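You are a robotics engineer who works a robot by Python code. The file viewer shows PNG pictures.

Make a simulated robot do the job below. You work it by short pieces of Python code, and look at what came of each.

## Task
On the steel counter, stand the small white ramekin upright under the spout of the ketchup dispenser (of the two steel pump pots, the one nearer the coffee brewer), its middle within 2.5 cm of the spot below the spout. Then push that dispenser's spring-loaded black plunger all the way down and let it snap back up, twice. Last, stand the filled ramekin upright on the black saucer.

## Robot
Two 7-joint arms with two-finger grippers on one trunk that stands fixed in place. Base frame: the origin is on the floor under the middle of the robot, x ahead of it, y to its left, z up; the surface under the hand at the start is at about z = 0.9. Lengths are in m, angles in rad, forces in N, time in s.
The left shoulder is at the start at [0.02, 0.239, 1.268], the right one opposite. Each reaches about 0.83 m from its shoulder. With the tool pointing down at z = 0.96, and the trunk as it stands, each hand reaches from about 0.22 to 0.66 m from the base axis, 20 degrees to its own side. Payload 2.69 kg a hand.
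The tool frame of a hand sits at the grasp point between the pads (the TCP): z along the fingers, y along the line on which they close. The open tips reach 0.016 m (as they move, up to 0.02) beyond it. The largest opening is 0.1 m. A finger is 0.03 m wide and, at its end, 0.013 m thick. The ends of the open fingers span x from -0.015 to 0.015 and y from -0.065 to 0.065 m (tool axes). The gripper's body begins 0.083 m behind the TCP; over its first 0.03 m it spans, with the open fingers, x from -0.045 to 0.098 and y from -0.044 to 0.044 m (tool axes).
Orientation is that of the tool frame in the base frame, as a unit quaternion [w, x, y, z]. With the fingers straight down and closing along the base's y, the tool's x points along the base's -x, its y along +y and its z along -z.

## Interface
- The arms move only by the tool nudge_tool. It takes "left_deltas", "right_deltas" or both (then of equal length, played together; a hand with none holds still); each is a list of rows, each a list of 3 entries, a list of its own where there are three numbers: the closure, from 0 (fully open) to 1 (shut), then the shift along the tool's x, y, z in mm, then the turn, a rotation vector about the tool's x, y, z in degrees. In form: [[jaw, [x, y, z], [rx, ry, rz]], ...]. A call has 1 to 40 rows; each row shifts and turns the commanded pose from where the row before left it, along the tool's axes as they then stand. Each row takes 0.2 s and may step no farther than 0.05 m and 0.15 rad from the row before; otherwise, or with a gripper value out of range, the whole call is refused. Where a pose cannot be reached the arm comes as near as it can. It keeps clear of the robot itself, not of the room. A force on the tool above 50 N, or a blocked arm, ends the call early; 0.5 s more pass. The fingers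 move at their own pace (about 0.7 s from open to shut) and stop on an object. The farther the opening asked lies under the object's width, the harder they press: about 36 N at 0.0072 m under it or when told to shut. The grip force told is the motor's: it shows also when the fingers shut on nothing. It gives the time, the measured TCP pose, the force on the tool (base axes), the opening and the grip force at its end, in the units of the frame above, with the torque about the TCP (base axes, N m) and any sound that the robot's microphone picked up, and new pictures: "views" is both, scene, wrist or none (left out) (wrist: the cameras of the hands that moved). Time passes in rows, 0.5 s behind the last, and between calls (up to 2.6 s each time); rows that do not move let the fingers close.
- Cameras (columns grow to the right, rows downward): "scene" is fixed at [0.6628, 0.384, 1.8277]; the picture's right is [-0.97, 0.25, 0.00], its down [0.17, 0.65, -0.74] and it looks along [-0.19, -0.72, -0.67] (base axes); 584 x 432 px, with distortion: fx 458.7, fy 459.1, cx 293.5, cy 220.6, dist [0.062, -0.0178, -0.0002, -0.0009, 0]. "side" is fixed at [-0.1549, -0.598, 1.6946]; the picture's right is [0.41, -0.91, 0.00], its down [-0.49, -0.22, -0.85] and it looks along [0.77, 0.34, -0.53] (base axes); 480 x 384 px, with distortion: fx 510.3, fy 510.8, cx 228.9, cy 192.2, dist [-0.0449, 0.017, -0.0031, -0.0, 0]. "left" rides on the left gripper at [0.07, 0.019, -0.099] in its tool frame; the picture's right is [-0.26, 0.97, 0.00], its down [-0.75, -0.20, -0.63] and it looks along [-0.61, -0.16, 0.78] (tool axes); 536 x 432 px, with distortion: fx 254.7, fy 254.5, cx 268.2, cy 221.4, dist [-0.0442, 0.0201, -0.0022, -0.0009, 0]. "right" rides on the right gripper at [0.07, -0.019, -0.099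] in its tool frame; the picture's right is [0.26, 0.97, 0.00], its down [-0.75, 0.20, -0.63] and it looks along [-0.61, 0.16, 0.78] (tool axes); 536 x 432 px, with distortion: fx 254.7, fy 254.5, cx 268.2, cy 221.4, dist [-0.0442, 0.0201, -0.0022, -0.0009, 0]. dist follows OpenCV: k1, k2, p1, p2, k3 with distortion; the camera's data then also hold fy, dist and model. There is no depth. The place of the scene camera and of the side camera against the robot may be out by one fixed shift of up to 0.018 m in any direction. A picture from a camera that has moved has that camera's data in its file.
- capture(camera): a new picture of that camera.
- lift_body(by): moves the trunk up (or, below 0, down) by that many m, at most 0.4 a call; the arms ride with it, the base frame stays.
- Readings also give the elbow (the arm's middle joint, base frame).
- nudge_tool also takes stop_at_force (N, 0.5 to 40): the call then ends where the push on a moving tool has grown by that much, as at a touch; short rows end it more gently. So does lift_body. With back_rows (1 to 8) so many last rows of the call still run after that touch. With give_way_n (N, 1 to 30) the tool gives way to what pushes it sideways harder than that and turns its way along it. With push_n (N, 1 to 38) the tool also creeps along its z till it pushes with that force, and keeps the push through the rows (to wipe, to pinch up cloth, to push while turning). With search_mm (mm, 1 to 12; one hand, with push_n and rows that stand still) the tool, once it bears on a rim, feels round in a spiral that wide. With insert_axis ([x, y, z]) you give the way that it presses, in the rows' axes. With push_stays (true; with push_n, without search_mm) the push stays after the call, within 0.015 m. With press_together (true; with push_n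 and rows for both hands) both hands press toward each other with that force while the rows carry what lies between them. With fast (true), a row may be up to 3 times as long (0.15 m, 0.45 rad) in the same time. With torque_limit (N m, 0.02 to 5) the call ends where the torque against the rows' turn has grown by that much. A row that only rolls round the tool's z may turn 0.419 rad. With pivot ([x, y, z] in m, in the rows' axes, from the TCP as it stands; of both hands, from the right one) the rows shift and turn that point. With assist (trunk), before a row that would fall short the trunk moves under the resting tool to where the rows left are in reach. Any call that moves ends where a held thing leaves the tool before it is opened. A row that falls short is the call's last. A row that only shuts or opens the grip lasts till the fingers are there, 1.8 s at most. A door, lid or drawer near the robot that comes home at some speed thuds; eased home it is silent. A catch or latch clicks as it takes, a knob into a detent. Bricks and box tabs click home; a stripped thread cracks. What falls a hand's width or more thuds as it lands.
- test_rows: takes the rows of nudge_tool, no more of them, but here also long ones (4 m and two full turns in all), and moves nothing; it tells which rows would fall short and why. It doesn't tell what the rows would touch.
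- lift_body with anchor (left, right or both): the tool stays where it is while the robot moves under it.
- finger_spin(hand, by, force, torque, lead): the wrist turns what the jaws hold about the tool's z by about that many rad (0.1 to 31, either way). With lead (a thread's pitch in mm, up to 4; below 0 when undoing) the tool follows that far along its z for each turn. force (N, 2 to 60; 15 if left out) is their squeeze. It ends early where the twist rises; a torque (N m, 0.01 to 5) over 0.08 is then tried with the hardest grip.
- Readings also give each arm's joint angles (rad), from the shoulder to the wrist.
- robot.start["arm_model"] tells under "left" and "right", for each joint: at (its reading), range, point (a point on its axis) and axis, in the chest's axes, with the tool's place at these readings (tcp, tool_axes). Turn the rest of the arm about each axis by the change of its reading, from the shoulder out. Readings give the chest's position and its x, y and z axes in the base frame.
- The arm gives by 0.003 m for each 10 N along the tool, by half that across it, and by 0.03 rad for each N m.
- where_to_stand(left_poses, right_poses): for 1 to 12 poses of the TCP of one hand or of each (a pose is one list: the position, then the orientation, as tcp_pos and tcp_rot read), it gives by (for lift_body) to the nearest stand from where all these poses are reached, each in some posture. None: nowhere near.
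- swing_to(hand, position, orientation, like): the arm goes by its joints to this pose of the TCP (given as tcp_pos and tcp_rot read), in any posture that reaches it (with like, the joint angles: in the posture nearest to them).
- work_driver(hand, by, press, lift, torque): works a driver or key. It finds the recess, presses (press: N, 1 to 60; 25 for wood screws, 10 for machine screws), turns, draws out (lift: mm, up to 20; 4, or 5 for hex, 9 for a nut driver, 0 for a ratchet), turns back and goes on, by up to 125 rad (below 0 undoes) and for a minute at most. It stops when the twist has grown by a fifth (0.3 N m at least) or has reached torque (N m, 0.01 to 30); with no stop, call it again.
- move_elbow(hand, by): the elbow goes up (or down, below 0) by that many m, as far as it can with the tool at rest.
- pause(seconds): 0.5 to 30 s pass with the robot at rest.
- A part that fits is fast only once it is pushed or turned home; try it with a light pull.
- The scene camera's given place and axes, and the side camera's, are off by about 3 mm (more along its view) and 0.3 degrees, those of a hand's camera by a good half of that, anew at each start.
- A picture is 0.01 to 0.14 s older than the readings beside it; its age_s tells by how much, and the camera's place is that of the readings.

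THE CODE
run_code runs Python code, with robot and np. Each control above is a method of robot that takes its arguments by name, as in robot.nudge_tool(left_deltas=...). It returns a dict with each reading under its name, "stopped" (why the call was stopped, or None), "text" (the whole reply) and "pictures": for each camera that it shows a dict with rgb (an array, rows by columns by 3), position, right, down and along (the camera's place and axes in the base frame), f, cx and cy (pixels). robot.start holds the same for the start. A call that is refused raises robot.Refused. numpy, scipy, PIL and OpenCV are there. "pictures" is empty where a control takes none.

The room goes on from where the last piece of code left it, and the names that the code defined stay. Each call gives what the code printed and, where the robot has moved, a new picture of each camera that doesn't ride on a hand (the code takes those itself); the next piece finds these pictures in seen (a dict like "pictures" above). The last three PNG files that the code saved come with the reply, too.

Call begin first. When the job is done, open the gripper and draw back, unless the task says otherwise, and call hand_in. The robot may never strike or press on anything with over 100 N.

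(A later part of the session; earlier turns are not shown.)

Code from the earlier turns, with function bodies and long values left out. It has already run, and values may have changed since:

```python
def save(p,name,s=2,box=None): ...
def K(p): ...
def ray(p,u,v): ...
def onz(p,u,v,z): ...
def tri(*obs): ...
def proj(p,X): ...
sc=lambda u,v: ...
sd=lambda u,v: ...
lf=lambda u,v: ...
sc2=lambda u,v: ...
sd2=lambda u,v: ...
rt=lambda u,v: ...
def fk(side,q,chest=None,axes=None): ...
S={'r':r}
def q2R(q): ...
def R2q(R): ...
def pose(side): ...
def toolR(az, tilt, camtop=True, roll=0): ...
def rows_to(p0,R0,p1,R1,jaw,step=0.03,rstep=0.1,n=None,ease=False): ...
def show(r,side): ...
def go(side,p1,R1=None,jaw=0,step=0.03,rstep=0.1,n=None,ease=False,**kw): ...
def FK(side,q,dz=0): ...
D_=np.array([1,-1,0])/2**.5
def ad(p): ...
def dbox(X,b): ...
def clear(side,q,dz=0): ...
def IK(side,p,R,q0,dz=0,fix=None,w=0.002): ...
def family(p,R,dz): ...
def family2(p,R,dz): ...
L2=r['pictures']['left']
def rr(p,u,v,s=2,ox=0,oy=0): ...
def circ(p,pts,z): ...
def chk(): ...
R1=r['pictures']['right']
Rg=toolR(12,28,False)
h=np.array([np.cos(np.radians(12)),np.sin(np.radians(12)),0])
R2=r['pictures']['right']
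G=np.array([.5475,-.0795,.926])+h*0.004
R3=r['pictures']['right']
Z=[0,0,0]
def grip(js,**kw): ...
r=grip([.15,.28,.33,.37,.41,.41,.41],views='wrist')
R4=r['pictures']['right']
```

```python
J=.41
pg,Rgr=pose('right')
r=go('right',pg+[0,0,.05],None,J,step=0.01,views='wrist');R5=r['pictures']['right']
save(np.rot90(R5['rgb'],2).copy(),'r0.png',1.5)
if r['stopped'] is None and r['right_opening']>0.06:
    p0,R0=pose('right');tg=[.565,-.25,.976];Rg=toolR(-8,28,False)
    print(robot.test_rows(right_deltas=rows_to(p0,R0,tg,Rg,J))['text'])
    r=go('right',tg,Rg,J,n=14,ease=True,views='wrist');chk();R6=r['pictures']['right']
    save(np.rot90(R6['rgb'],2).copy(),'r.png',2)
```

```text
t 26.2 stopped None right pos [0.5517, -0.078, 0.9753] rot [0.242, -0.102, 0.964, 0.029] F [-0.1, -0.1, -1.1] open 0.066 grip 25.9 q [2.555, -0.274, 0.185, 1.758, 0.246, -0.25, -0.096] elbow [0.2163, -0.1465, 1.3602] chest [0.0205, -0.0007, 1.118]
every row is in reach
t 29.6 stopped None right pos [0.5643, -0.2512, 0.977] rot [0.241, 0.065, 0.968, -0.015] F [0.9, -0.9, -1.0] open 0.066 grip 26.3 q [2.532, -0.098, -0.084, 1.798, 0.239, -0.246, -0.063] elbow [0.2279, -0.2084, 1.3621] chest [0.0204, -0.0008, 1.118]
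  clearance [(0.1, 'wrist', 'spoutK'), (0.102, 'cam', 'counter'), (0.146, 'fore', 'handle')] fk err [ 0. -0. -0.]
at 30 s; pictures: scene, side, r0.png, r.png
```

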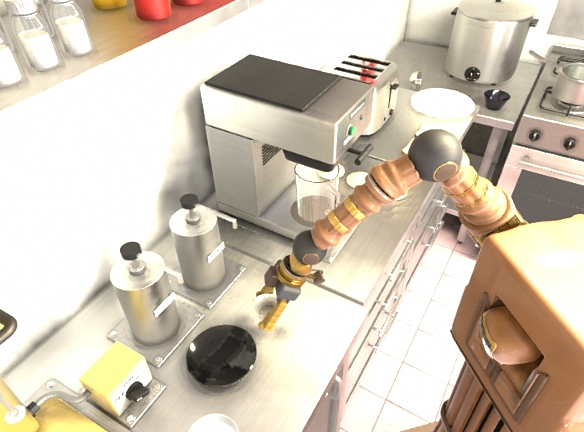

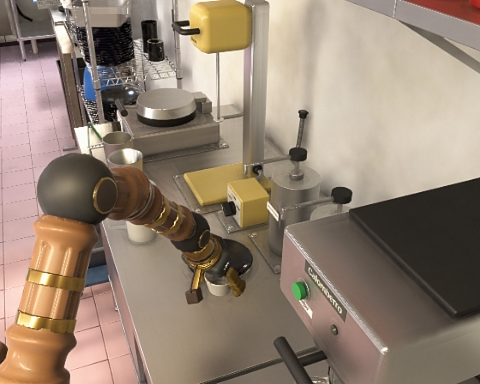

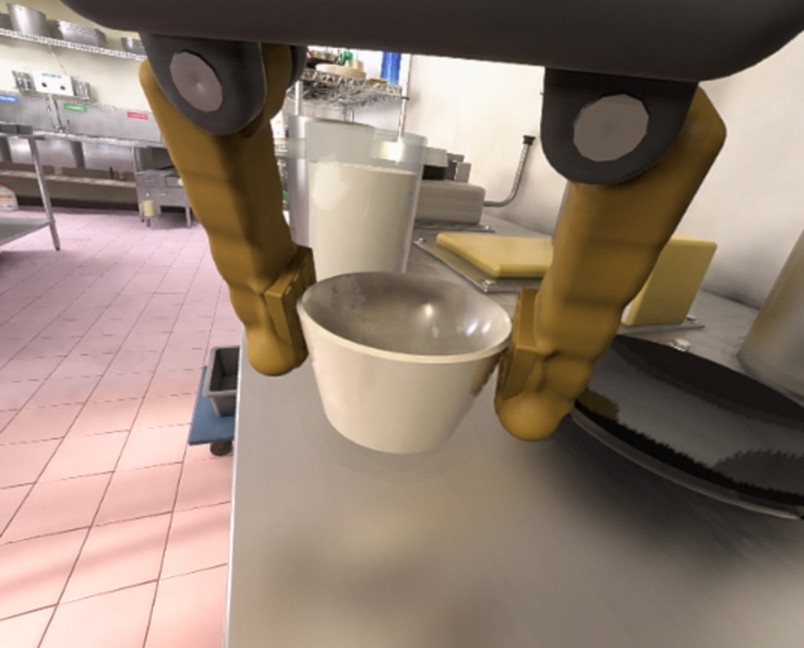

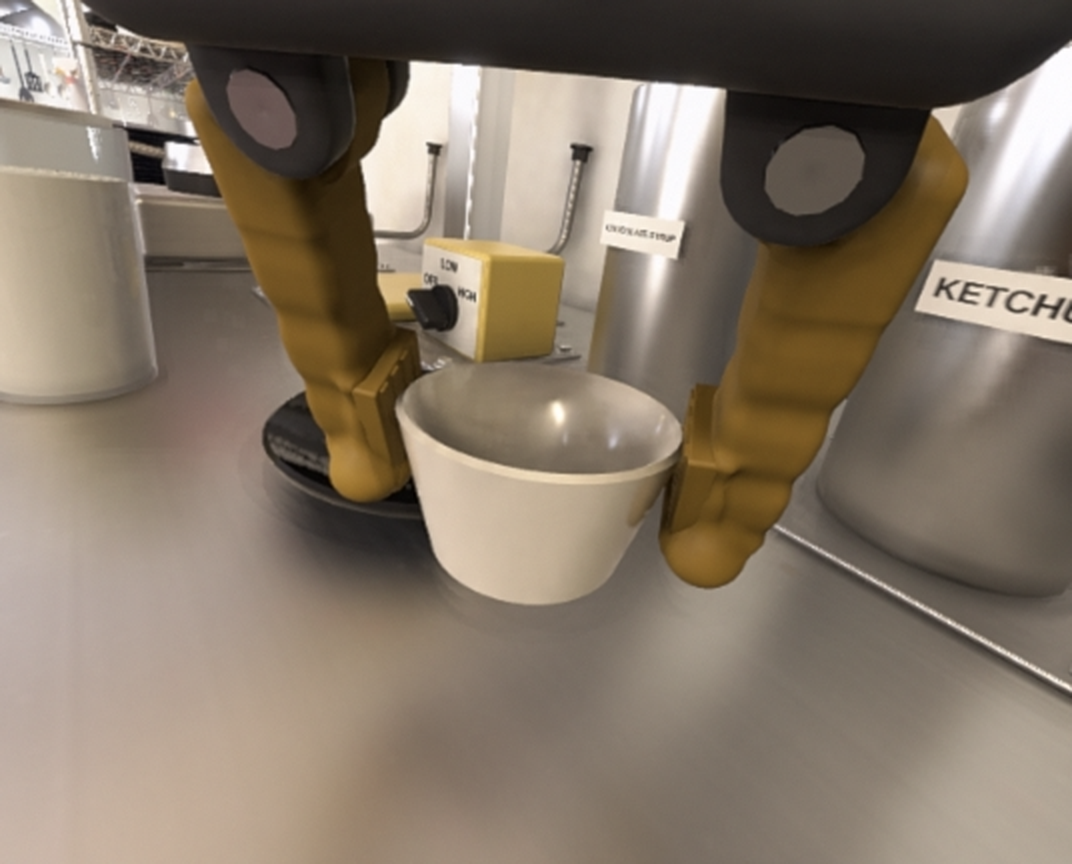

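```python
def hd(a): return np.array([np.cos(np.radians(a)),np.sin(np.radians(a)),0])
SP=np.array([.6016,-.3636,0]);Rg=toolR(-22,28,False)
T=SP+hd(-22)*.004+[0,0,.942]
r=go('right',T-hd(-22)*.045+[0,0.005,0.005],Rg,J,n=10,ease=True);chk()
r=go('right',T,Rg,J,step=.008,stop_at_force=5,views='wrist');chk();R7=r['pictures']['right']
save(np.rot90(R7['rgb'],2).copy(),'r.png',2)
save(robot.capture(camera='scene')['pictures']['scene'],'s.png',5,(160,170,360,340))
```

```text
t 32.3 stopped None right pos [0.5639, -0.3431, 0.9477] rot [0.24, 0.187, 0.952, -0.048] F [-0.1, -0.4, -0.6] open 0.066 grip 26.3 q [2.431, -0.037, -0.239, 1.765, 0.278, -0.197, 0.016] elbow [0.2491, -0.2325, 1.3435] chest [0.0204, -0.0007, 1.118]
  clearance [(0.065, 'wrist', 'spoutK'), (0.072, 'cam', 'counter'), (0.107, 'wrist', 'potK')] fk err [-0.001 -0.    -0.001]
t 34.6 stopped None right pos [0.6057, -0.3647, 0.941] rot [0.237, 0.185, 0.952, -0.047] F [-0.5, 0.0, -1.1] open 0.066 grip 26.2 q [2.318, 0.005, -0.269, 1.545, 0.264, -0.304, 0.014] elbow [0.2774, -0.2495, 1.3178] chest [0.0205, -0.0007, 1.118]
  clearance [(0.025, 'wrist', 'spoutK'), (0.062, 'wrist', 'potK'), (0.067, 'cam', 'counter')] fk err [-0.    -0.     0.001]
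at 35 s; pictures: scene, side, r.png, s.png
```

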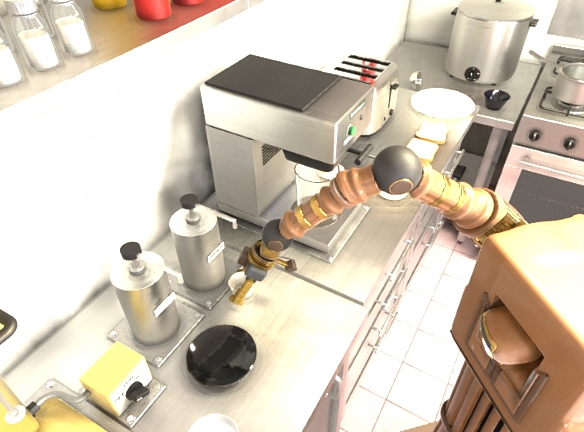

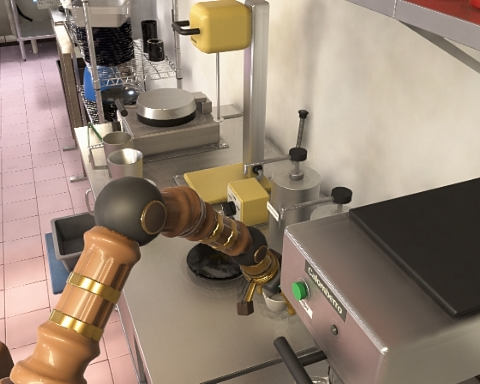

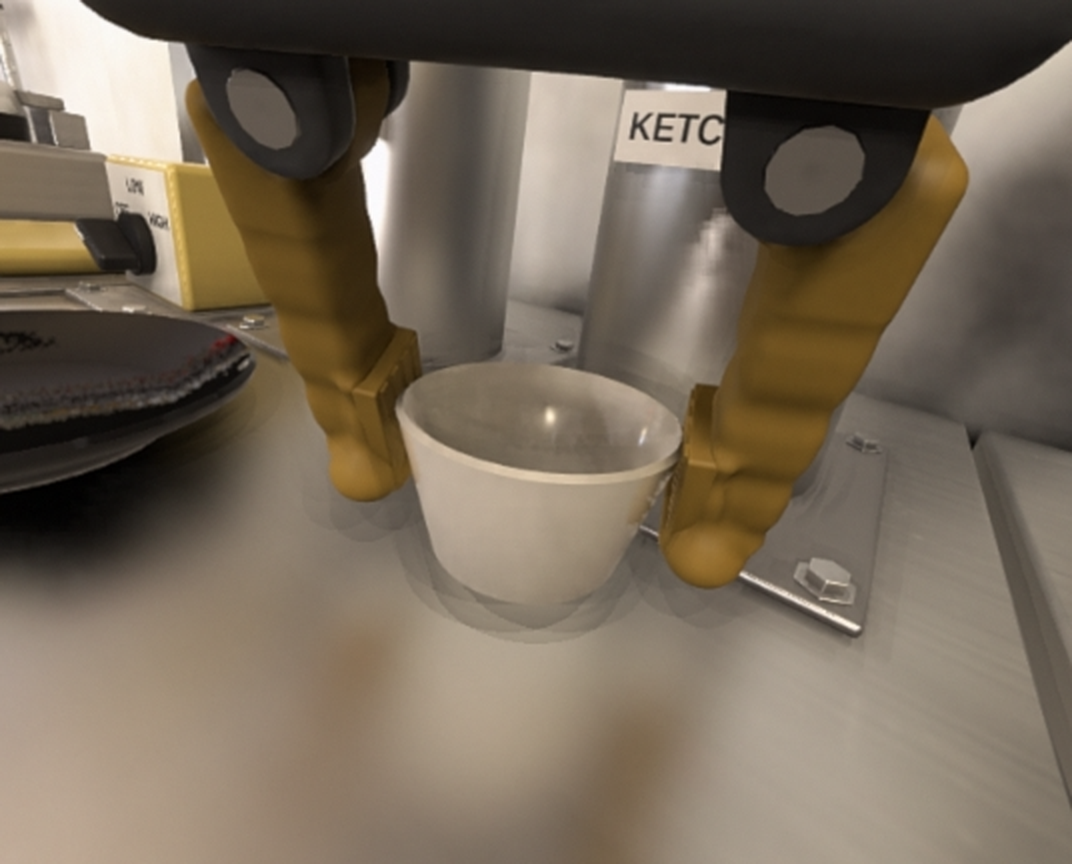

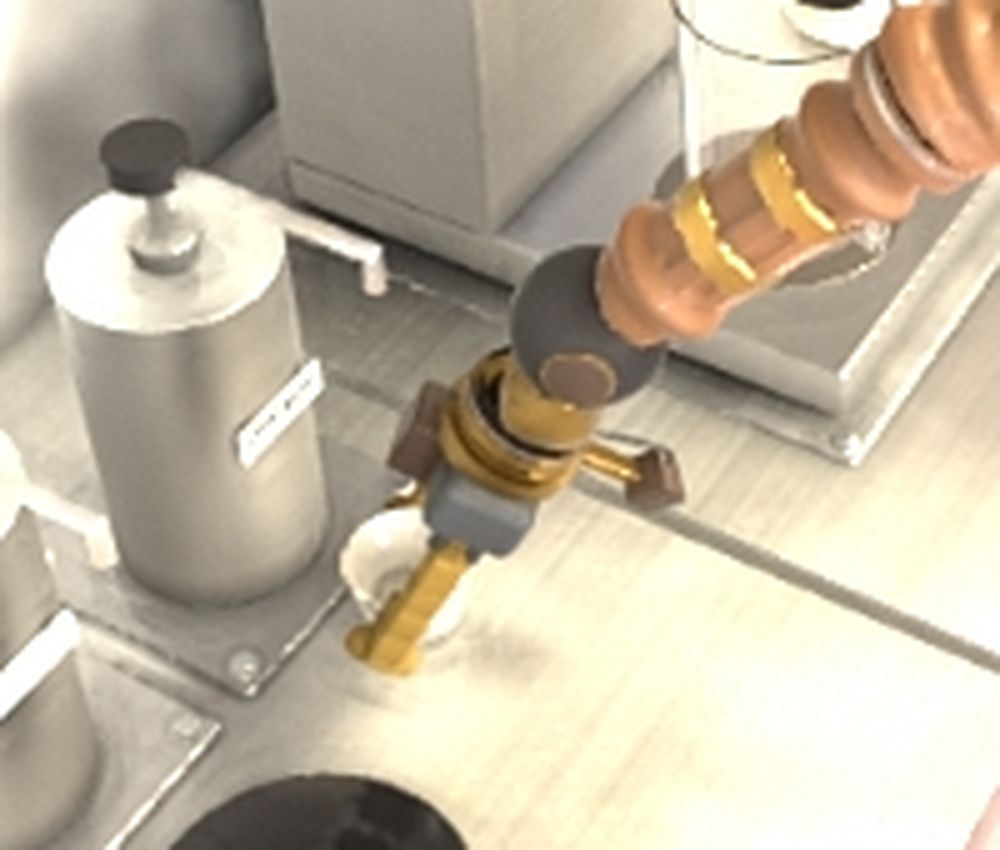

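```python
p0,R0=pose('right')
r=go('right',[p0[0],p0[1],.922],None,J,step=.0015,stop_at_force=2.5)
r=robot.pause(seconds=.6);S['r']=r;print(r['right_mean force'],r['right_tcp_pos'])
```

```text
t 37.7 stopped stopped in row 13 (right hand): the force on the tool changed by as much as was asked; the commanded pose now lies on the row's line, as far along as the tool got right pos [0.6045, -0.3651, 0.9262] rot [0.237, 0.187, 0.952, -0.048] F [0.6, 0.1, 1.0] open 0.066 grip 26.9 q [2.288, 0.014, -0.26, 1.545, 0.264, -0.272, 0.014] elbow [0.2803, -0.2517, 1.3096] chest [0.0204, -0.0006, 1.118]
[0.47, -0.28, 0.36] [0.6045, -0.3651, 0.9262]
at 38 s; pictures: scene, side
```

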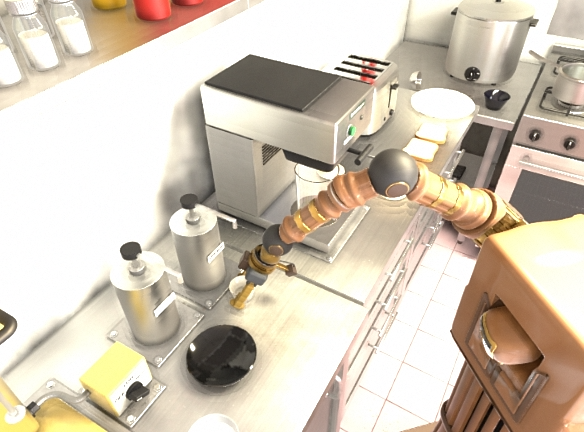

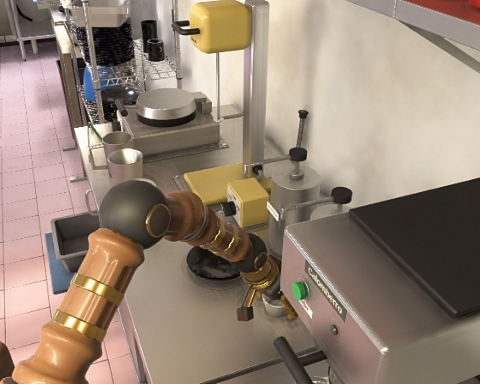

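```python
PLACE=pose('right')
r=grip([.36,.3,.2,.08,.08,.08])
p0,R0=pose('right')
r=go('right',p0-hd(-22)*.04+[0,0,.035],None,.08,step=.01)
r=go('right',p0-hd(-22)*.10+[0,0.01,.10],None,.0,step=.02,views='wrist');chk();R8=r['pictures']['right']
save(np.rot90(R8['rgb'],2).copy(),'r.png',2)
```

```text
t 40.1 stopped None right pos [0.6041, -0.3653, 0.926] rot [0.235, 0.185, 0.953, -0.047] F [-1.2, -0.9, 0.0] open 0.092 grip 0.0 q [2.288, 0.016, -0.26, 1.543, 0.262, -0.278, 0.012] elbow [0.2803, -0.2517, 1.3096] chest [0.0204, -0.0007, 1.118]
t 41.8 stopped None right pos [0.5676, -0.3492, 0.9613] rot [0.235, 0.185, 0.953, -0.047] F [-0.8, -0.9, 0.3] open 0.092 grip 0.0 q [2.449, -0.026, -0.253, 1.733, 0.26, -0.253, 0.012] elbow [0.2463, -0.236, 1.3491] chest [0.0204, -0.0007, 1.118]
t 43.4 stopped None right pos [0.5114, -0.3185, 1.0257] rot [0.235, 0.185, 0.953, -0.047] F [-0.3, 0.5, -0.2] open 0.1003 grip 0.0 q [2.712, -0.124, -0.234, 1.953, 0.267, -0.312, 0.037] elbow [0.1784, -0.2083, 1.3985] chest [0.0206, -0.0008, 1.118]
  clearance [(0.092, 'wrist', 'spoutK'), (0.114, 'fore', 'brewer'), (0.118, 'fore', 'handle')] fk err [-0.    -0.001 -0.001]
at 43 s; pictures: scene, side, r.png
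```

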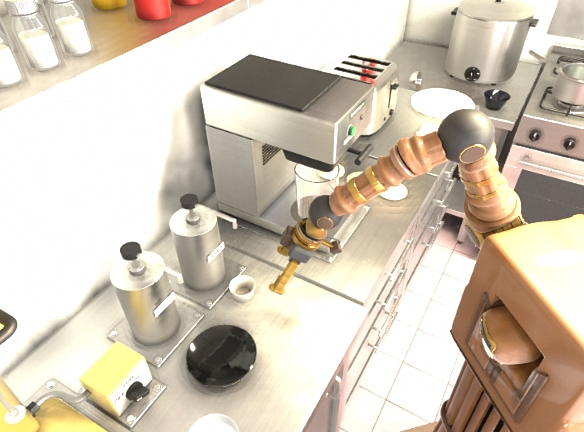

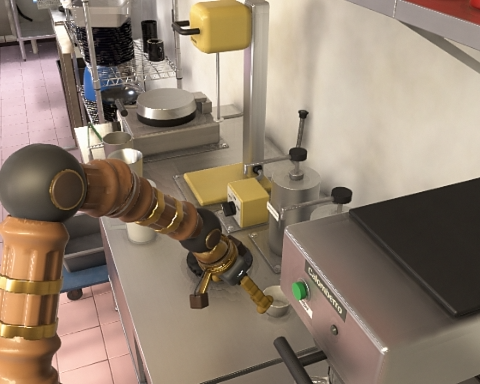

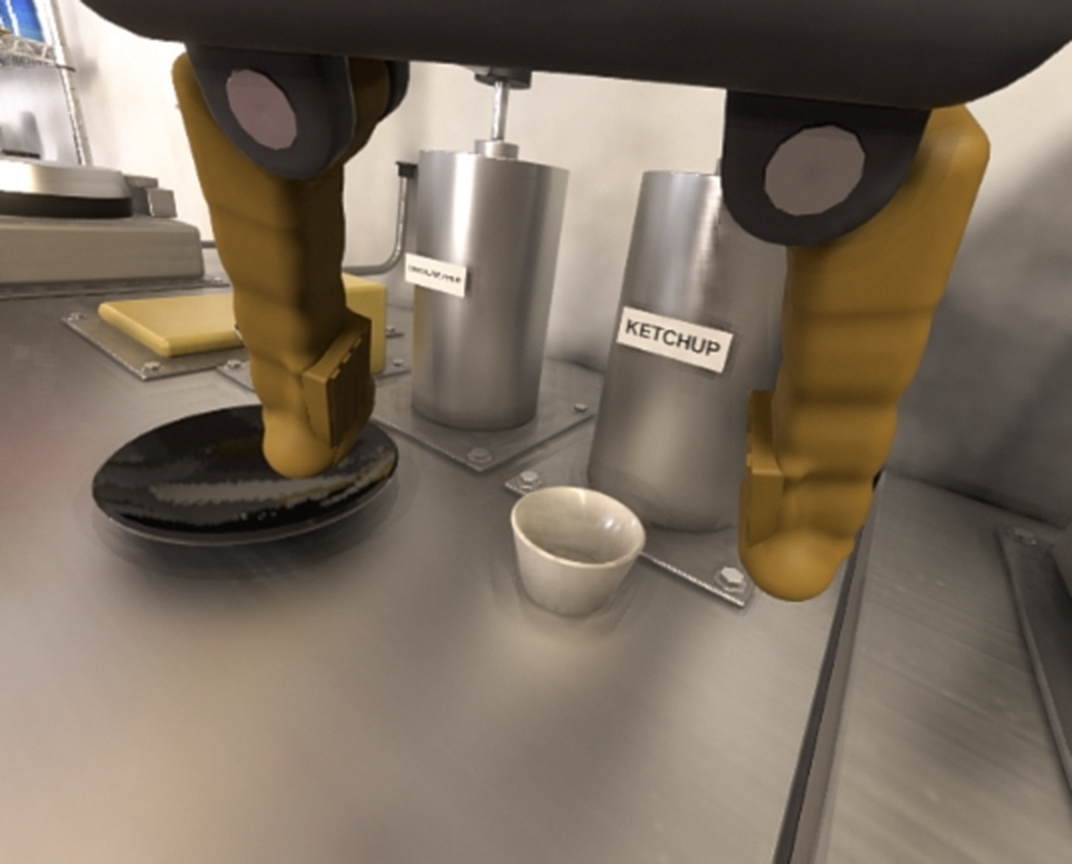

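```python
for z in [.936,.938,.94]:
    print(z,circ(R8,[rr(R8,*a) for a in [(568,486),(511,515),(646,535),(590,569),(525,495),(625,505),(530,548),(632,558)]],z))
print('scene',onz(seen['scene'],241.5,286,.938))
def ray2(p,u,v):
    o,d=ray(p,u,v);return np.array([o@D_,o[2]]),np.array([d@D_,d[2]])
o1,d1=ray2(seen['side'],395,18);o2,d2=ray2(seen['scene'],120,55)
t=np.linalg.solve(np.stack([d1,-d2],1),o2-o1);print('shelf edge d,z',o1+d1*t[0])
r=robot.lift_body(by=0.22);S['r']=r;show(r,'right');chk()
R9=robot.capture(camera='right')['pictures']['right']
save(np.rot90(R9['rgb'],2).copy(),'r.png',2)
```

```text
0.936 (array([ 0.6011, -0.3637,  0.0329]), np.float64(0.0006))
0.938 (array([ 0.5984, -0.3628,  0.0324]), np.float64(0.0006))
0.94 (array([ 0.5956, -0.3618,  0.032 ]), np.float64(0.0006))
scene [ 0.60339307 -0.35994992  0.938     ]
shelf edge d,z [0.8385161  1.50471841]
t 46.9 stopped None right pos [0.5119, -0.3175, 1.2438] rot [0.235, 0.185, 0.953, -0.047] F [0.1, 0.1, 0.6] open 0.1003 grip 0.0 q [2.723, -0.124, -0.234, 1.967, 0.267, -0.309, 0.033] elbow [0.1771, -0.205, 1.6159] chest [0.0226, 0.0003, 1.3358]
  clearance [(0.126, 'wrist', 'brewer'), (0.174, 'wrist', 'spoutK'), (0.179, 'cam', 'handle')] fk err [-0.001 -0.002  0.   ]
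at 47 s; pictures: scene, side, r.png
```

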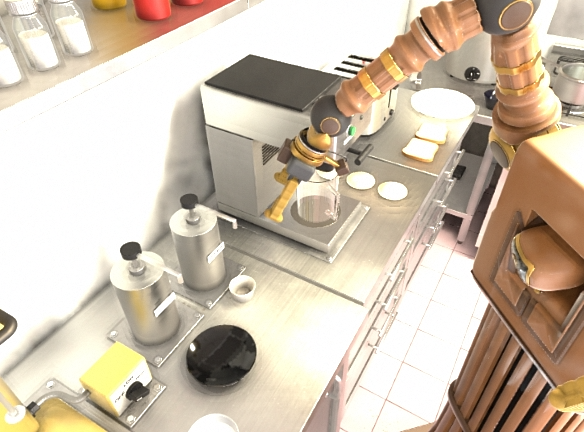

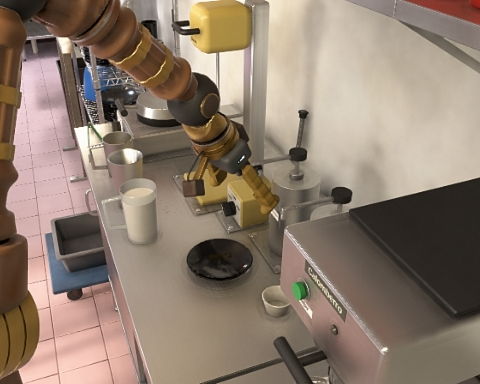

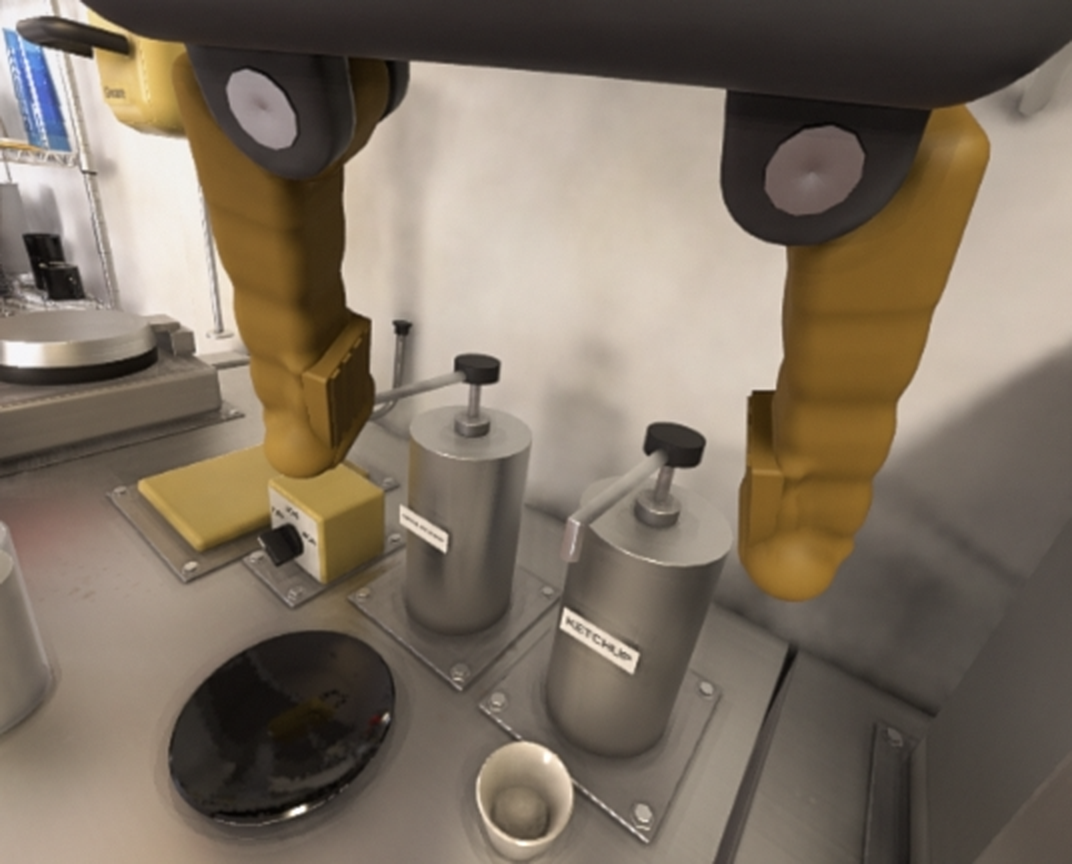

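```python
print('cap top',tri(rr(L2,505,264,5,200,60),rt(475,497),rr(R9,675,436)), tri(rr(L2,505,264,5,200,60),rr(R9,675,436)))
print('spout tip',tri(rr(L2,589,495,5,200,60),rt(576,438),rr(R9,569,560)))
for z in [1.162,1.165,1.168]: print(z,onz(*rr(R9,675,436),z),np.linalg.norm(onz(*rr(R9,646,432),z)-onz(*rr(R9,705,440),z)))
print('ramekin',circ(R9,[rr(R9,*a) for a in [(525,741),(476,792),(574,795),(524,845)]],.937))
CAP=np.array([.6895,-.4525,1.165])
Rp=toolR(-15,43,False)
p0,R0=pose('right');tg=CAP+[-.06,.02,.075]
print(robot.test_rows(right_deltas=rows_to(p0,R0,tg,Rp,1)+rows_to(tg,Rp,CAP+[0,0,.04],Rp,1)+rows_to(CAP+[0,0,.04],Rp,CAP+[0,0,-.035],Rp,1))['text'])
r=go('right',tg,Rp,1,n=12,ease=True,views='wrist');chk();R10=r['pictures']['right']
save(np.rot90(R10['rgb'],2).copy(),'r.png',2)
```

```text
cap top (array([ 0.69  , -0.4523,  1.1642]), [0.0019, 0.0014, 0.0017]) (array([ 0.6876, -0.4492,  1.1659]), [0.0014, 0.0014])
spout tip (array([ 0.6012, -0.3632,  1.1354]), [0.0009, 0.0009, 0.0017])
1.162 [ 0.69266795 -0.45227233  1.162     ] 0.0405806543849365
1.165 [ 0.68636494 -0.44880753  1.165     ] 0.03969396856443538
1.168 [ 0.68006192 -0.44534273  1.168     ] 0.03880728274393421
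ramekin (array([ 0.6028, -0.3639,  0.0329]), np.float64(0.0002))
every row is in reach
t 49.7 stopped None right pos [0.6302, -0.4329, 1.2411] rot [0.365, 0.123, 0.922, -0.049] F [0.6, -0.3, 0.7] open 0.0001 grip 33.3 q [2.485, 0.246, -0.229, 1.566, 0.119, -0.117, -0.195] elbow [0.2341, -0.3276, 1.5639] chest [0.0228, 0.0005, 1.3359]
  clearance [(0.088, 'fore', 'brewer'), (0.105, 'cam', 'spoutK'), (0.151, 'cam', 'potK')] fk err [-0.001 -0.001 -0.   ]
at 50 s; pictures: scene, side, r.png
```

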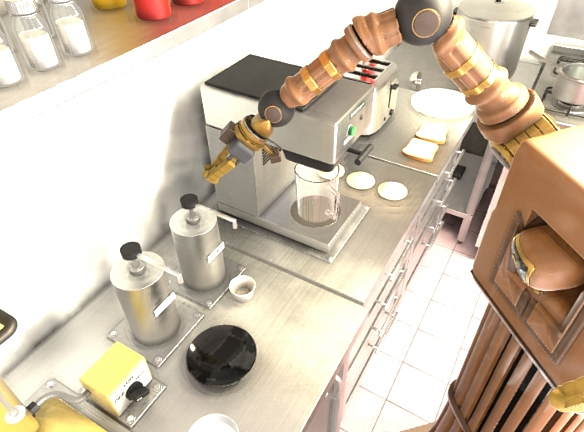

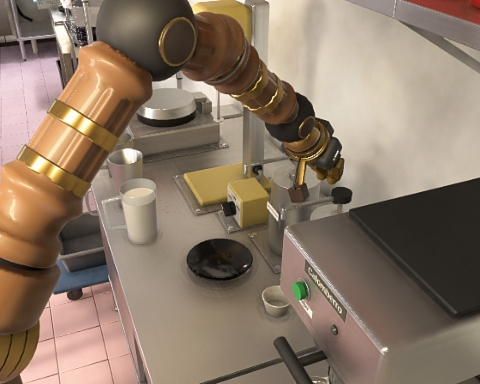

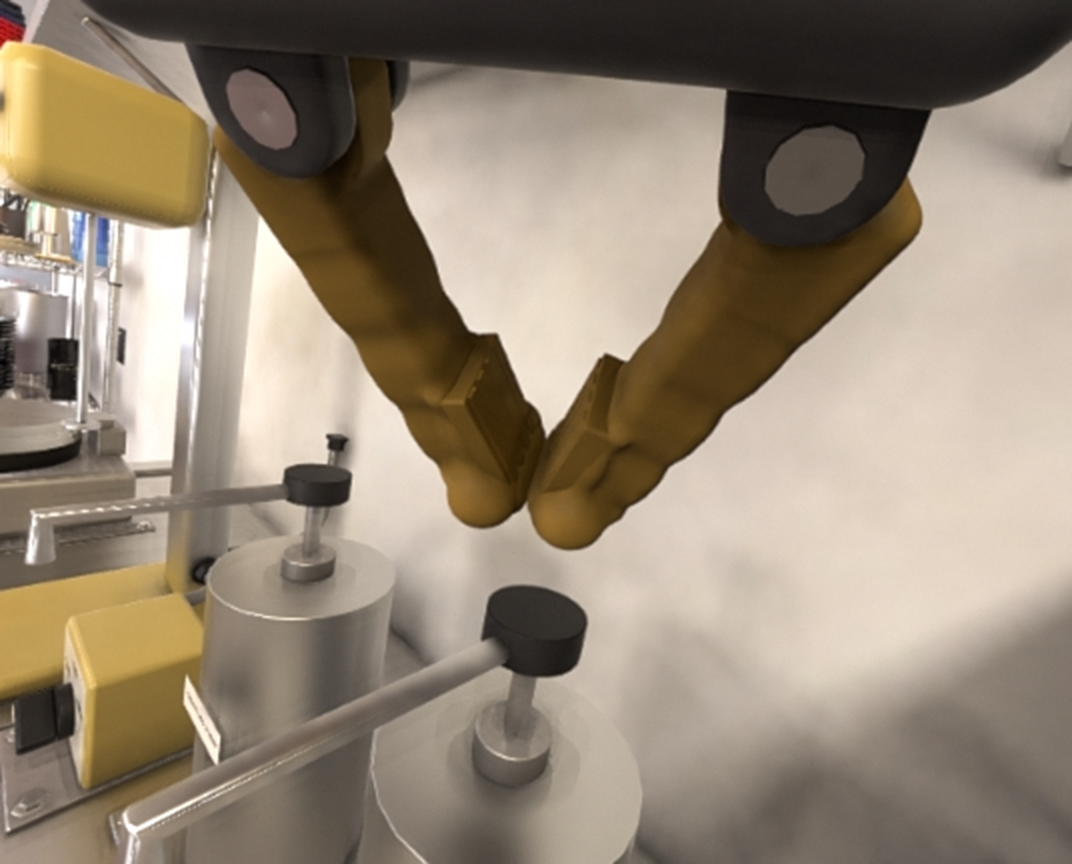

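```python
c,e=tri(rr(L2,505,264,5,200,60),rt(475,497),rr(R9,675,436),rr(R10,537,611));print(c,e)
for z in [1.162,1.165,1.168]: print(z,onz(*rr(R10,537,611),z),np.linalg.norm(onz(*rr(R10,487,603),z)-onz(*rr(R10,587,620),z)))
CAP=np.array([c[0],c[1],1.165])
r=go('right',CAP+[-.002,0,.04],Rp,1,step=.01,views='wrist');chk();R11=r['pictures']['right']
save(np.rot90(R11['rgb'],2).copy(),'r.png',2)
save(robot.capture(camera='side')['pictures']['side'],'s.png',6,(250,110,390,240))
```

```text
[ 0.6898 -0.4519  1.1645] [0.0017, 0.0018, 0.0016, 0.0009]
1.162 [ 0.69511697 -0.45202549  1.162     ] 0.04000704166593718
1.165 [ 0.68976929 -0.4510644   1.165     ] 0.038846295776209704
1.168 [ 0.6844216  -0.45010332  1.168     ] 0.03768554988648239
t 52.5 stopped None right pos [0.6878, -0.4522, 1.2056] rot [0.363, 0.118, 0.923, -0.046] F [0.2, -0.4, -0.5] open 0.0001 grip 33.1 q [2.246, 0.293, -0.171, 1.234, 0.12, -0.218, -0.202] elbow [0.2782, -0.3371, 1.5079] chest [0.0228, 0.0002, 1.3359]
  clearance [(0.056, 'cam', 'spoutK'), (0.084, 'fore', 'brewer'), (0.088, 'cam', 'potK')] fk err [-0.001 -0.001 -0.001]
at 52 s; pictures: scene, side, r.png, s.png
```

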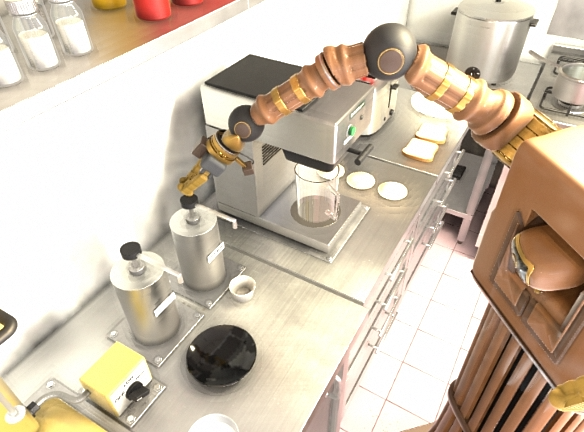

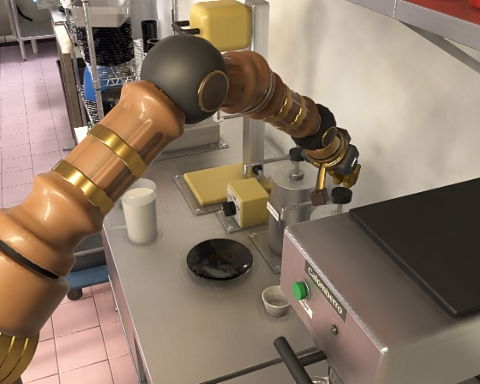

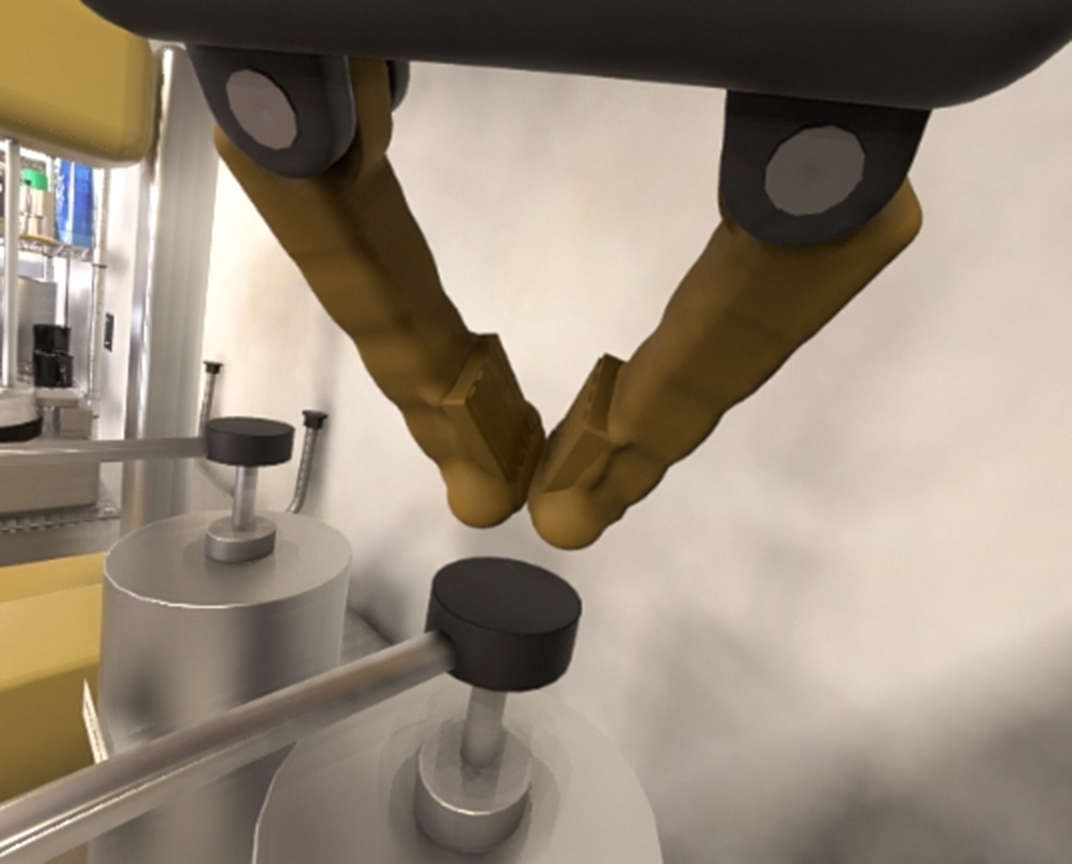

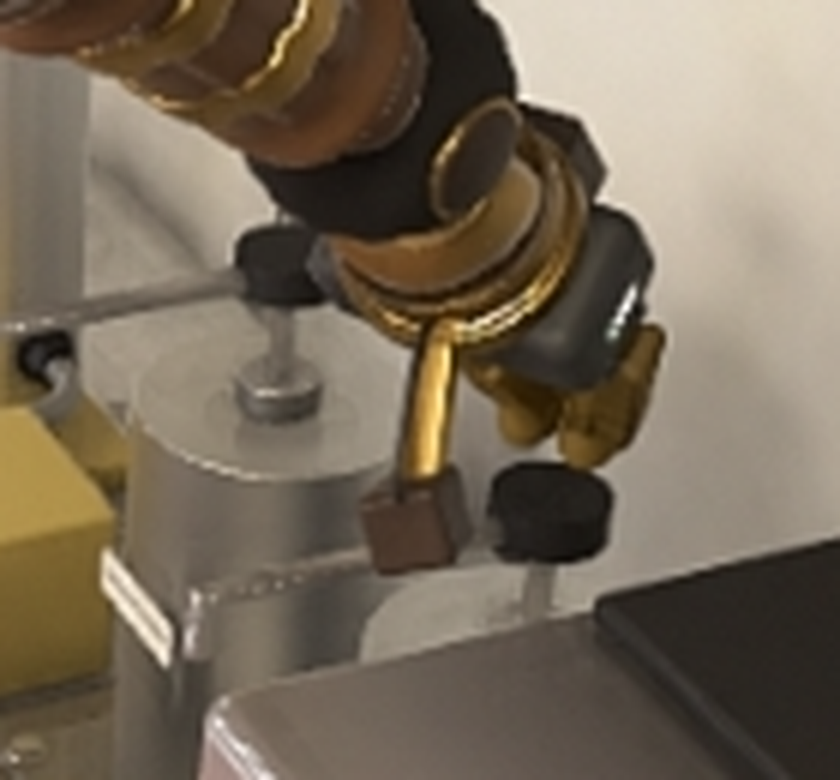

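```python
p0,R0=pose('right')
XY=np.array([.688,-.4508])
r=go('right',[*XY,1.176],None,1,step=.003,stop_at_force=2)
ZT=r['right_tcp_pos'][2];print('touch z',ZT)
p0,R0=pose('right')
r=go('right',[*XY,ZT-.05],None,1,step=.003,stop_at_force=25,views='wrist');chk();R12=r['pictures']['right']
print(r['text'])
save(np.rot90(R12['rgb'],2).copy(),'r.png',2)
save(robot.capture(camera='scene')['pictures']['scene'],'s.png',5,(140,150,300,320))
```

```text
t 55.0 stopped stopped in row 10 (right hand): the force on the tool changed by as much as was asked; the commanded pose now lies on the row's line, as far along as the tool got right pos [0.6889, -0.4516, 1.1828] rot [0.363, 0.118, 0.923, -0.046] F [-0.6, -1.1, 1.6] open 0.0001 grip 30.5 q [2.203, 0.302, -0.154, 1.234, 0.12, -0.176, -0.206] elbow [0.2831, -0.3391, 1.4956] chest [0.0227, 0.0002, 1.3358]
touch z 1.1828
t 58.0 stopped stopped in row 12 (right hand): the force on the tool changed by as much as was asked; the commanded pose now lies on the row's line, as far along as the tool got right pos [0.6882, -0.4511, 1.1742] rot [0.37, 0.117, 0.92, -0.046] F [-1.3, 0.2, 9.9] open 0.0001 grip 30.4 q [2.183, 0.312, -0.138, 1.237, 0.115, -0.14, -0.213] elbow [0.2872, -0.3437, 1.4893] chest [0.0212, 0.001, 1.337]
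  clearance [(0.034, 'cam', 'spoutK'), (0.06, 'cam', 'potK'), (0.069, 'fore', 'brewer')] fk err [ 0.001 -0.001 -0.001]
t: 58.0
left_tcp_pos: [0.3598, 0.3023, 1.3928]
left_tcp_rot: [0.047, 0.087, 0.995, -0.006]
left_wrist_force: [-0.4, 0.4, 0.2]
left_torque: [-0.02, 0.0, -0.05]
left_opening: 0.1
left_grip_force: 0.0
left_joint angles: [2.843, 0.977, 0.876, 1.93, -0.911, -1.688, 0.602]
left_elbow: [0.0987, 0.4939, 1.5214]
right_tcp_pos: [0.6882, -0.4511, 1.1742]
right_tcp_rot: [0.37, 0.117, 0.92, -0.046]
right_wrist_force: [-1.3, 0.2, 9.9]
right_torque: [-0.01, -0.02, 0.02]
right_opening: 0.0001
right_grip_force: 30.4
right_joint angles: [2.183, 0.312, -0.138, 1.237, 0.115, -0.14, -0.213]
right_elbow: [0.2872, -0.3437, 1.4893]
right joints allow a turn about the tool's z of: [3.84, -3.665]
trunk travel left (down, up): [-0.564, 0.126]
chest position: [0.0212, 0.001, 1.337]
chest axes: [[0.9999, 0.0, -0.016], [0.0, 1.0, -0.0007], [0.016, 0.0007, 0.9999]]
stopped in row 12 (right hand): the force on the tool changed by as much as was asked; the commanded pose now lies on the row's line, as far along as the tool got
at 58 s; pictures: scene, side, r.png, s.png
```

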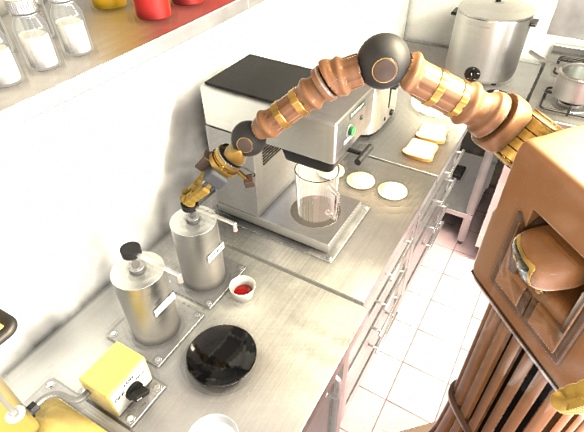

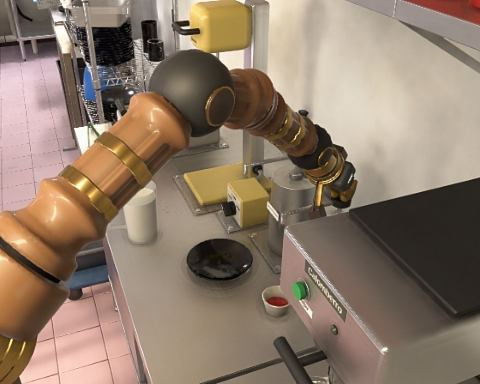

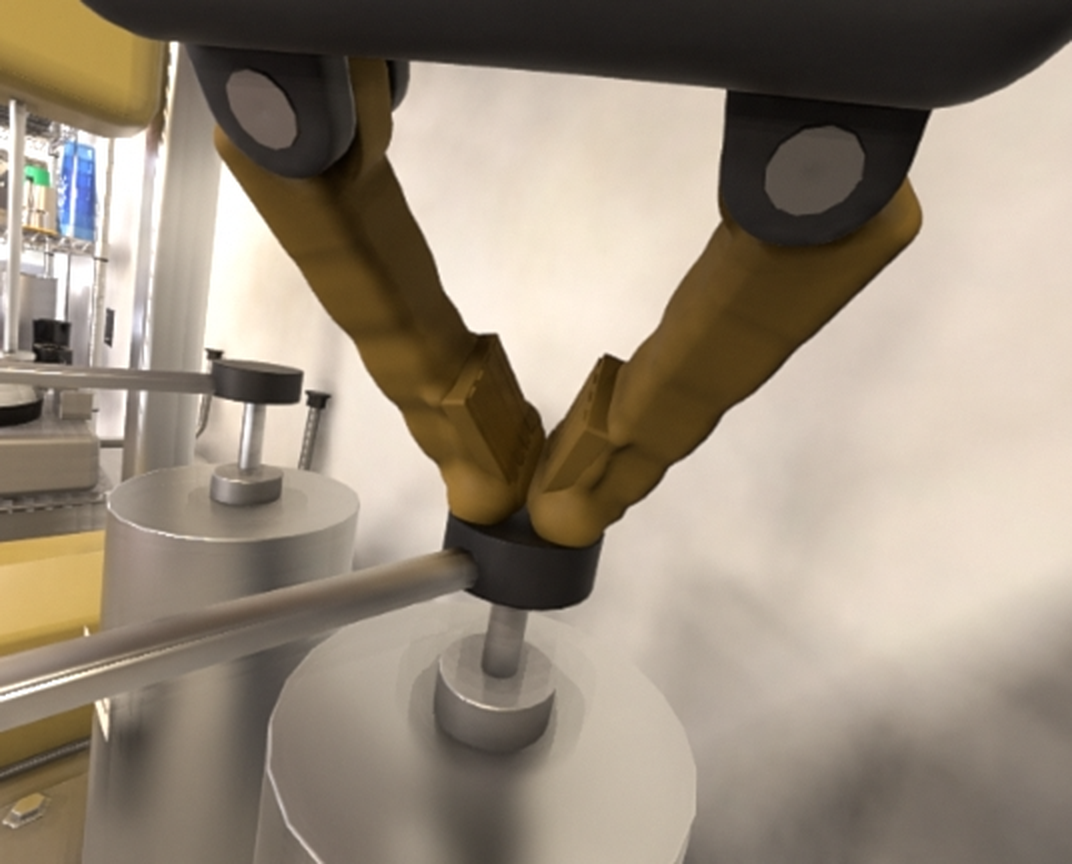

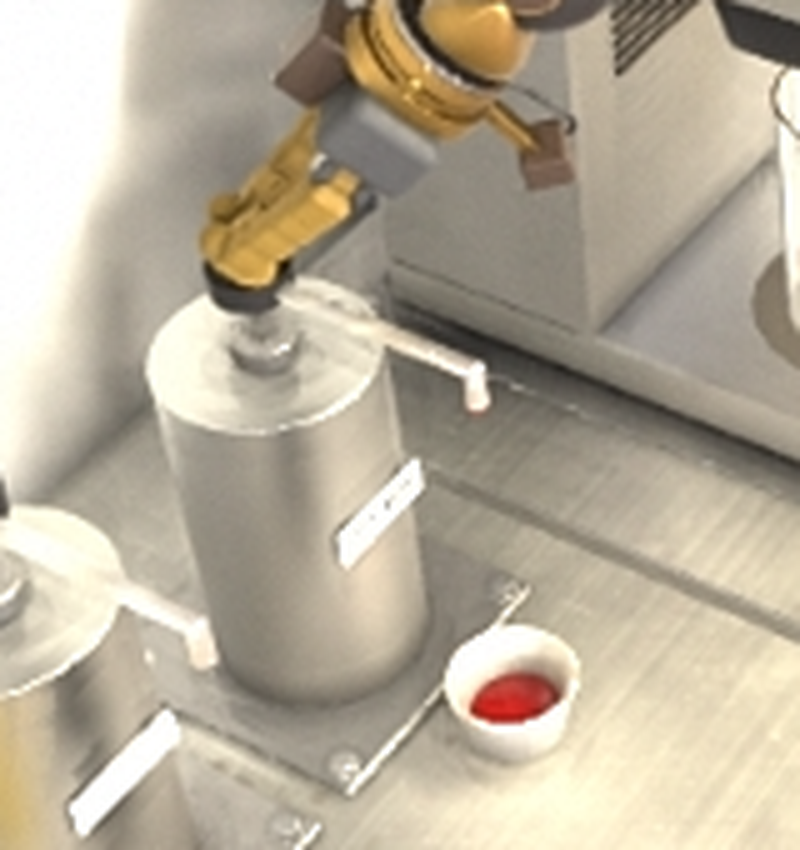

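```python
def dz(mm,n,hold=0,**kw):
    p0,R0=pose('right')
    v=[float(x) for x in R0.T@np.array([0,0,mm/n])]
    r=robot.nudge_tool(right_deltas=[[1,v,Z]]*n+[[1,Z,Z]]*hold,**kw);S['r']=r
    print('t',r['t'],'depth mm',round((ZT-r['right_tcp_pos'][2])*1000,1),'xy',r['right_tcp_pos'][:2],'F',r['right_wrist_force'],r['stopped'],[l for l in r['text'].split('\n') if 'sound' in l or 'heard' in l])
    return r
prev=(ZT-pose('right')[0][2])*1000
for mm in [7,7,4,4,4,4,4,4]:
    r=dz(-mm,max(2,mm//2))
    d=(ZT-r['right_tcp_pos'][2])*1000
    if r['stopped'] or r['right_wrist_force'][2]>33 or d-prev<0.2*mm: break
    prev=d
chk()
R13=robot.capture(camera='right')['pictures']['right']
save(np.rot90(R13['rgb'],2).copy(),'r.png',2)
save(robot.capture(camera='scene')['pictures']['scene'],'s.png',5,(140,150,300,320))
```

```text
t 58.9 depth mm 12.3 xy [0.6883, -0.4499] F [-1.3, -0.6, 14.4] None []
t 59.6 depth mm 12.4 xy [0.6881, -0.4498] F [-0.2, -1.0, 24.3] None []
  clearance [(0.031, 'cam', 'spoutK'), (0.055, 'cam', 'potK'), (0.067, 'fore', 'brewer')] fk err [ 0.002 -0.003 -0.003]
at 60 s; pictures: scene, side, r.png, s.png
```

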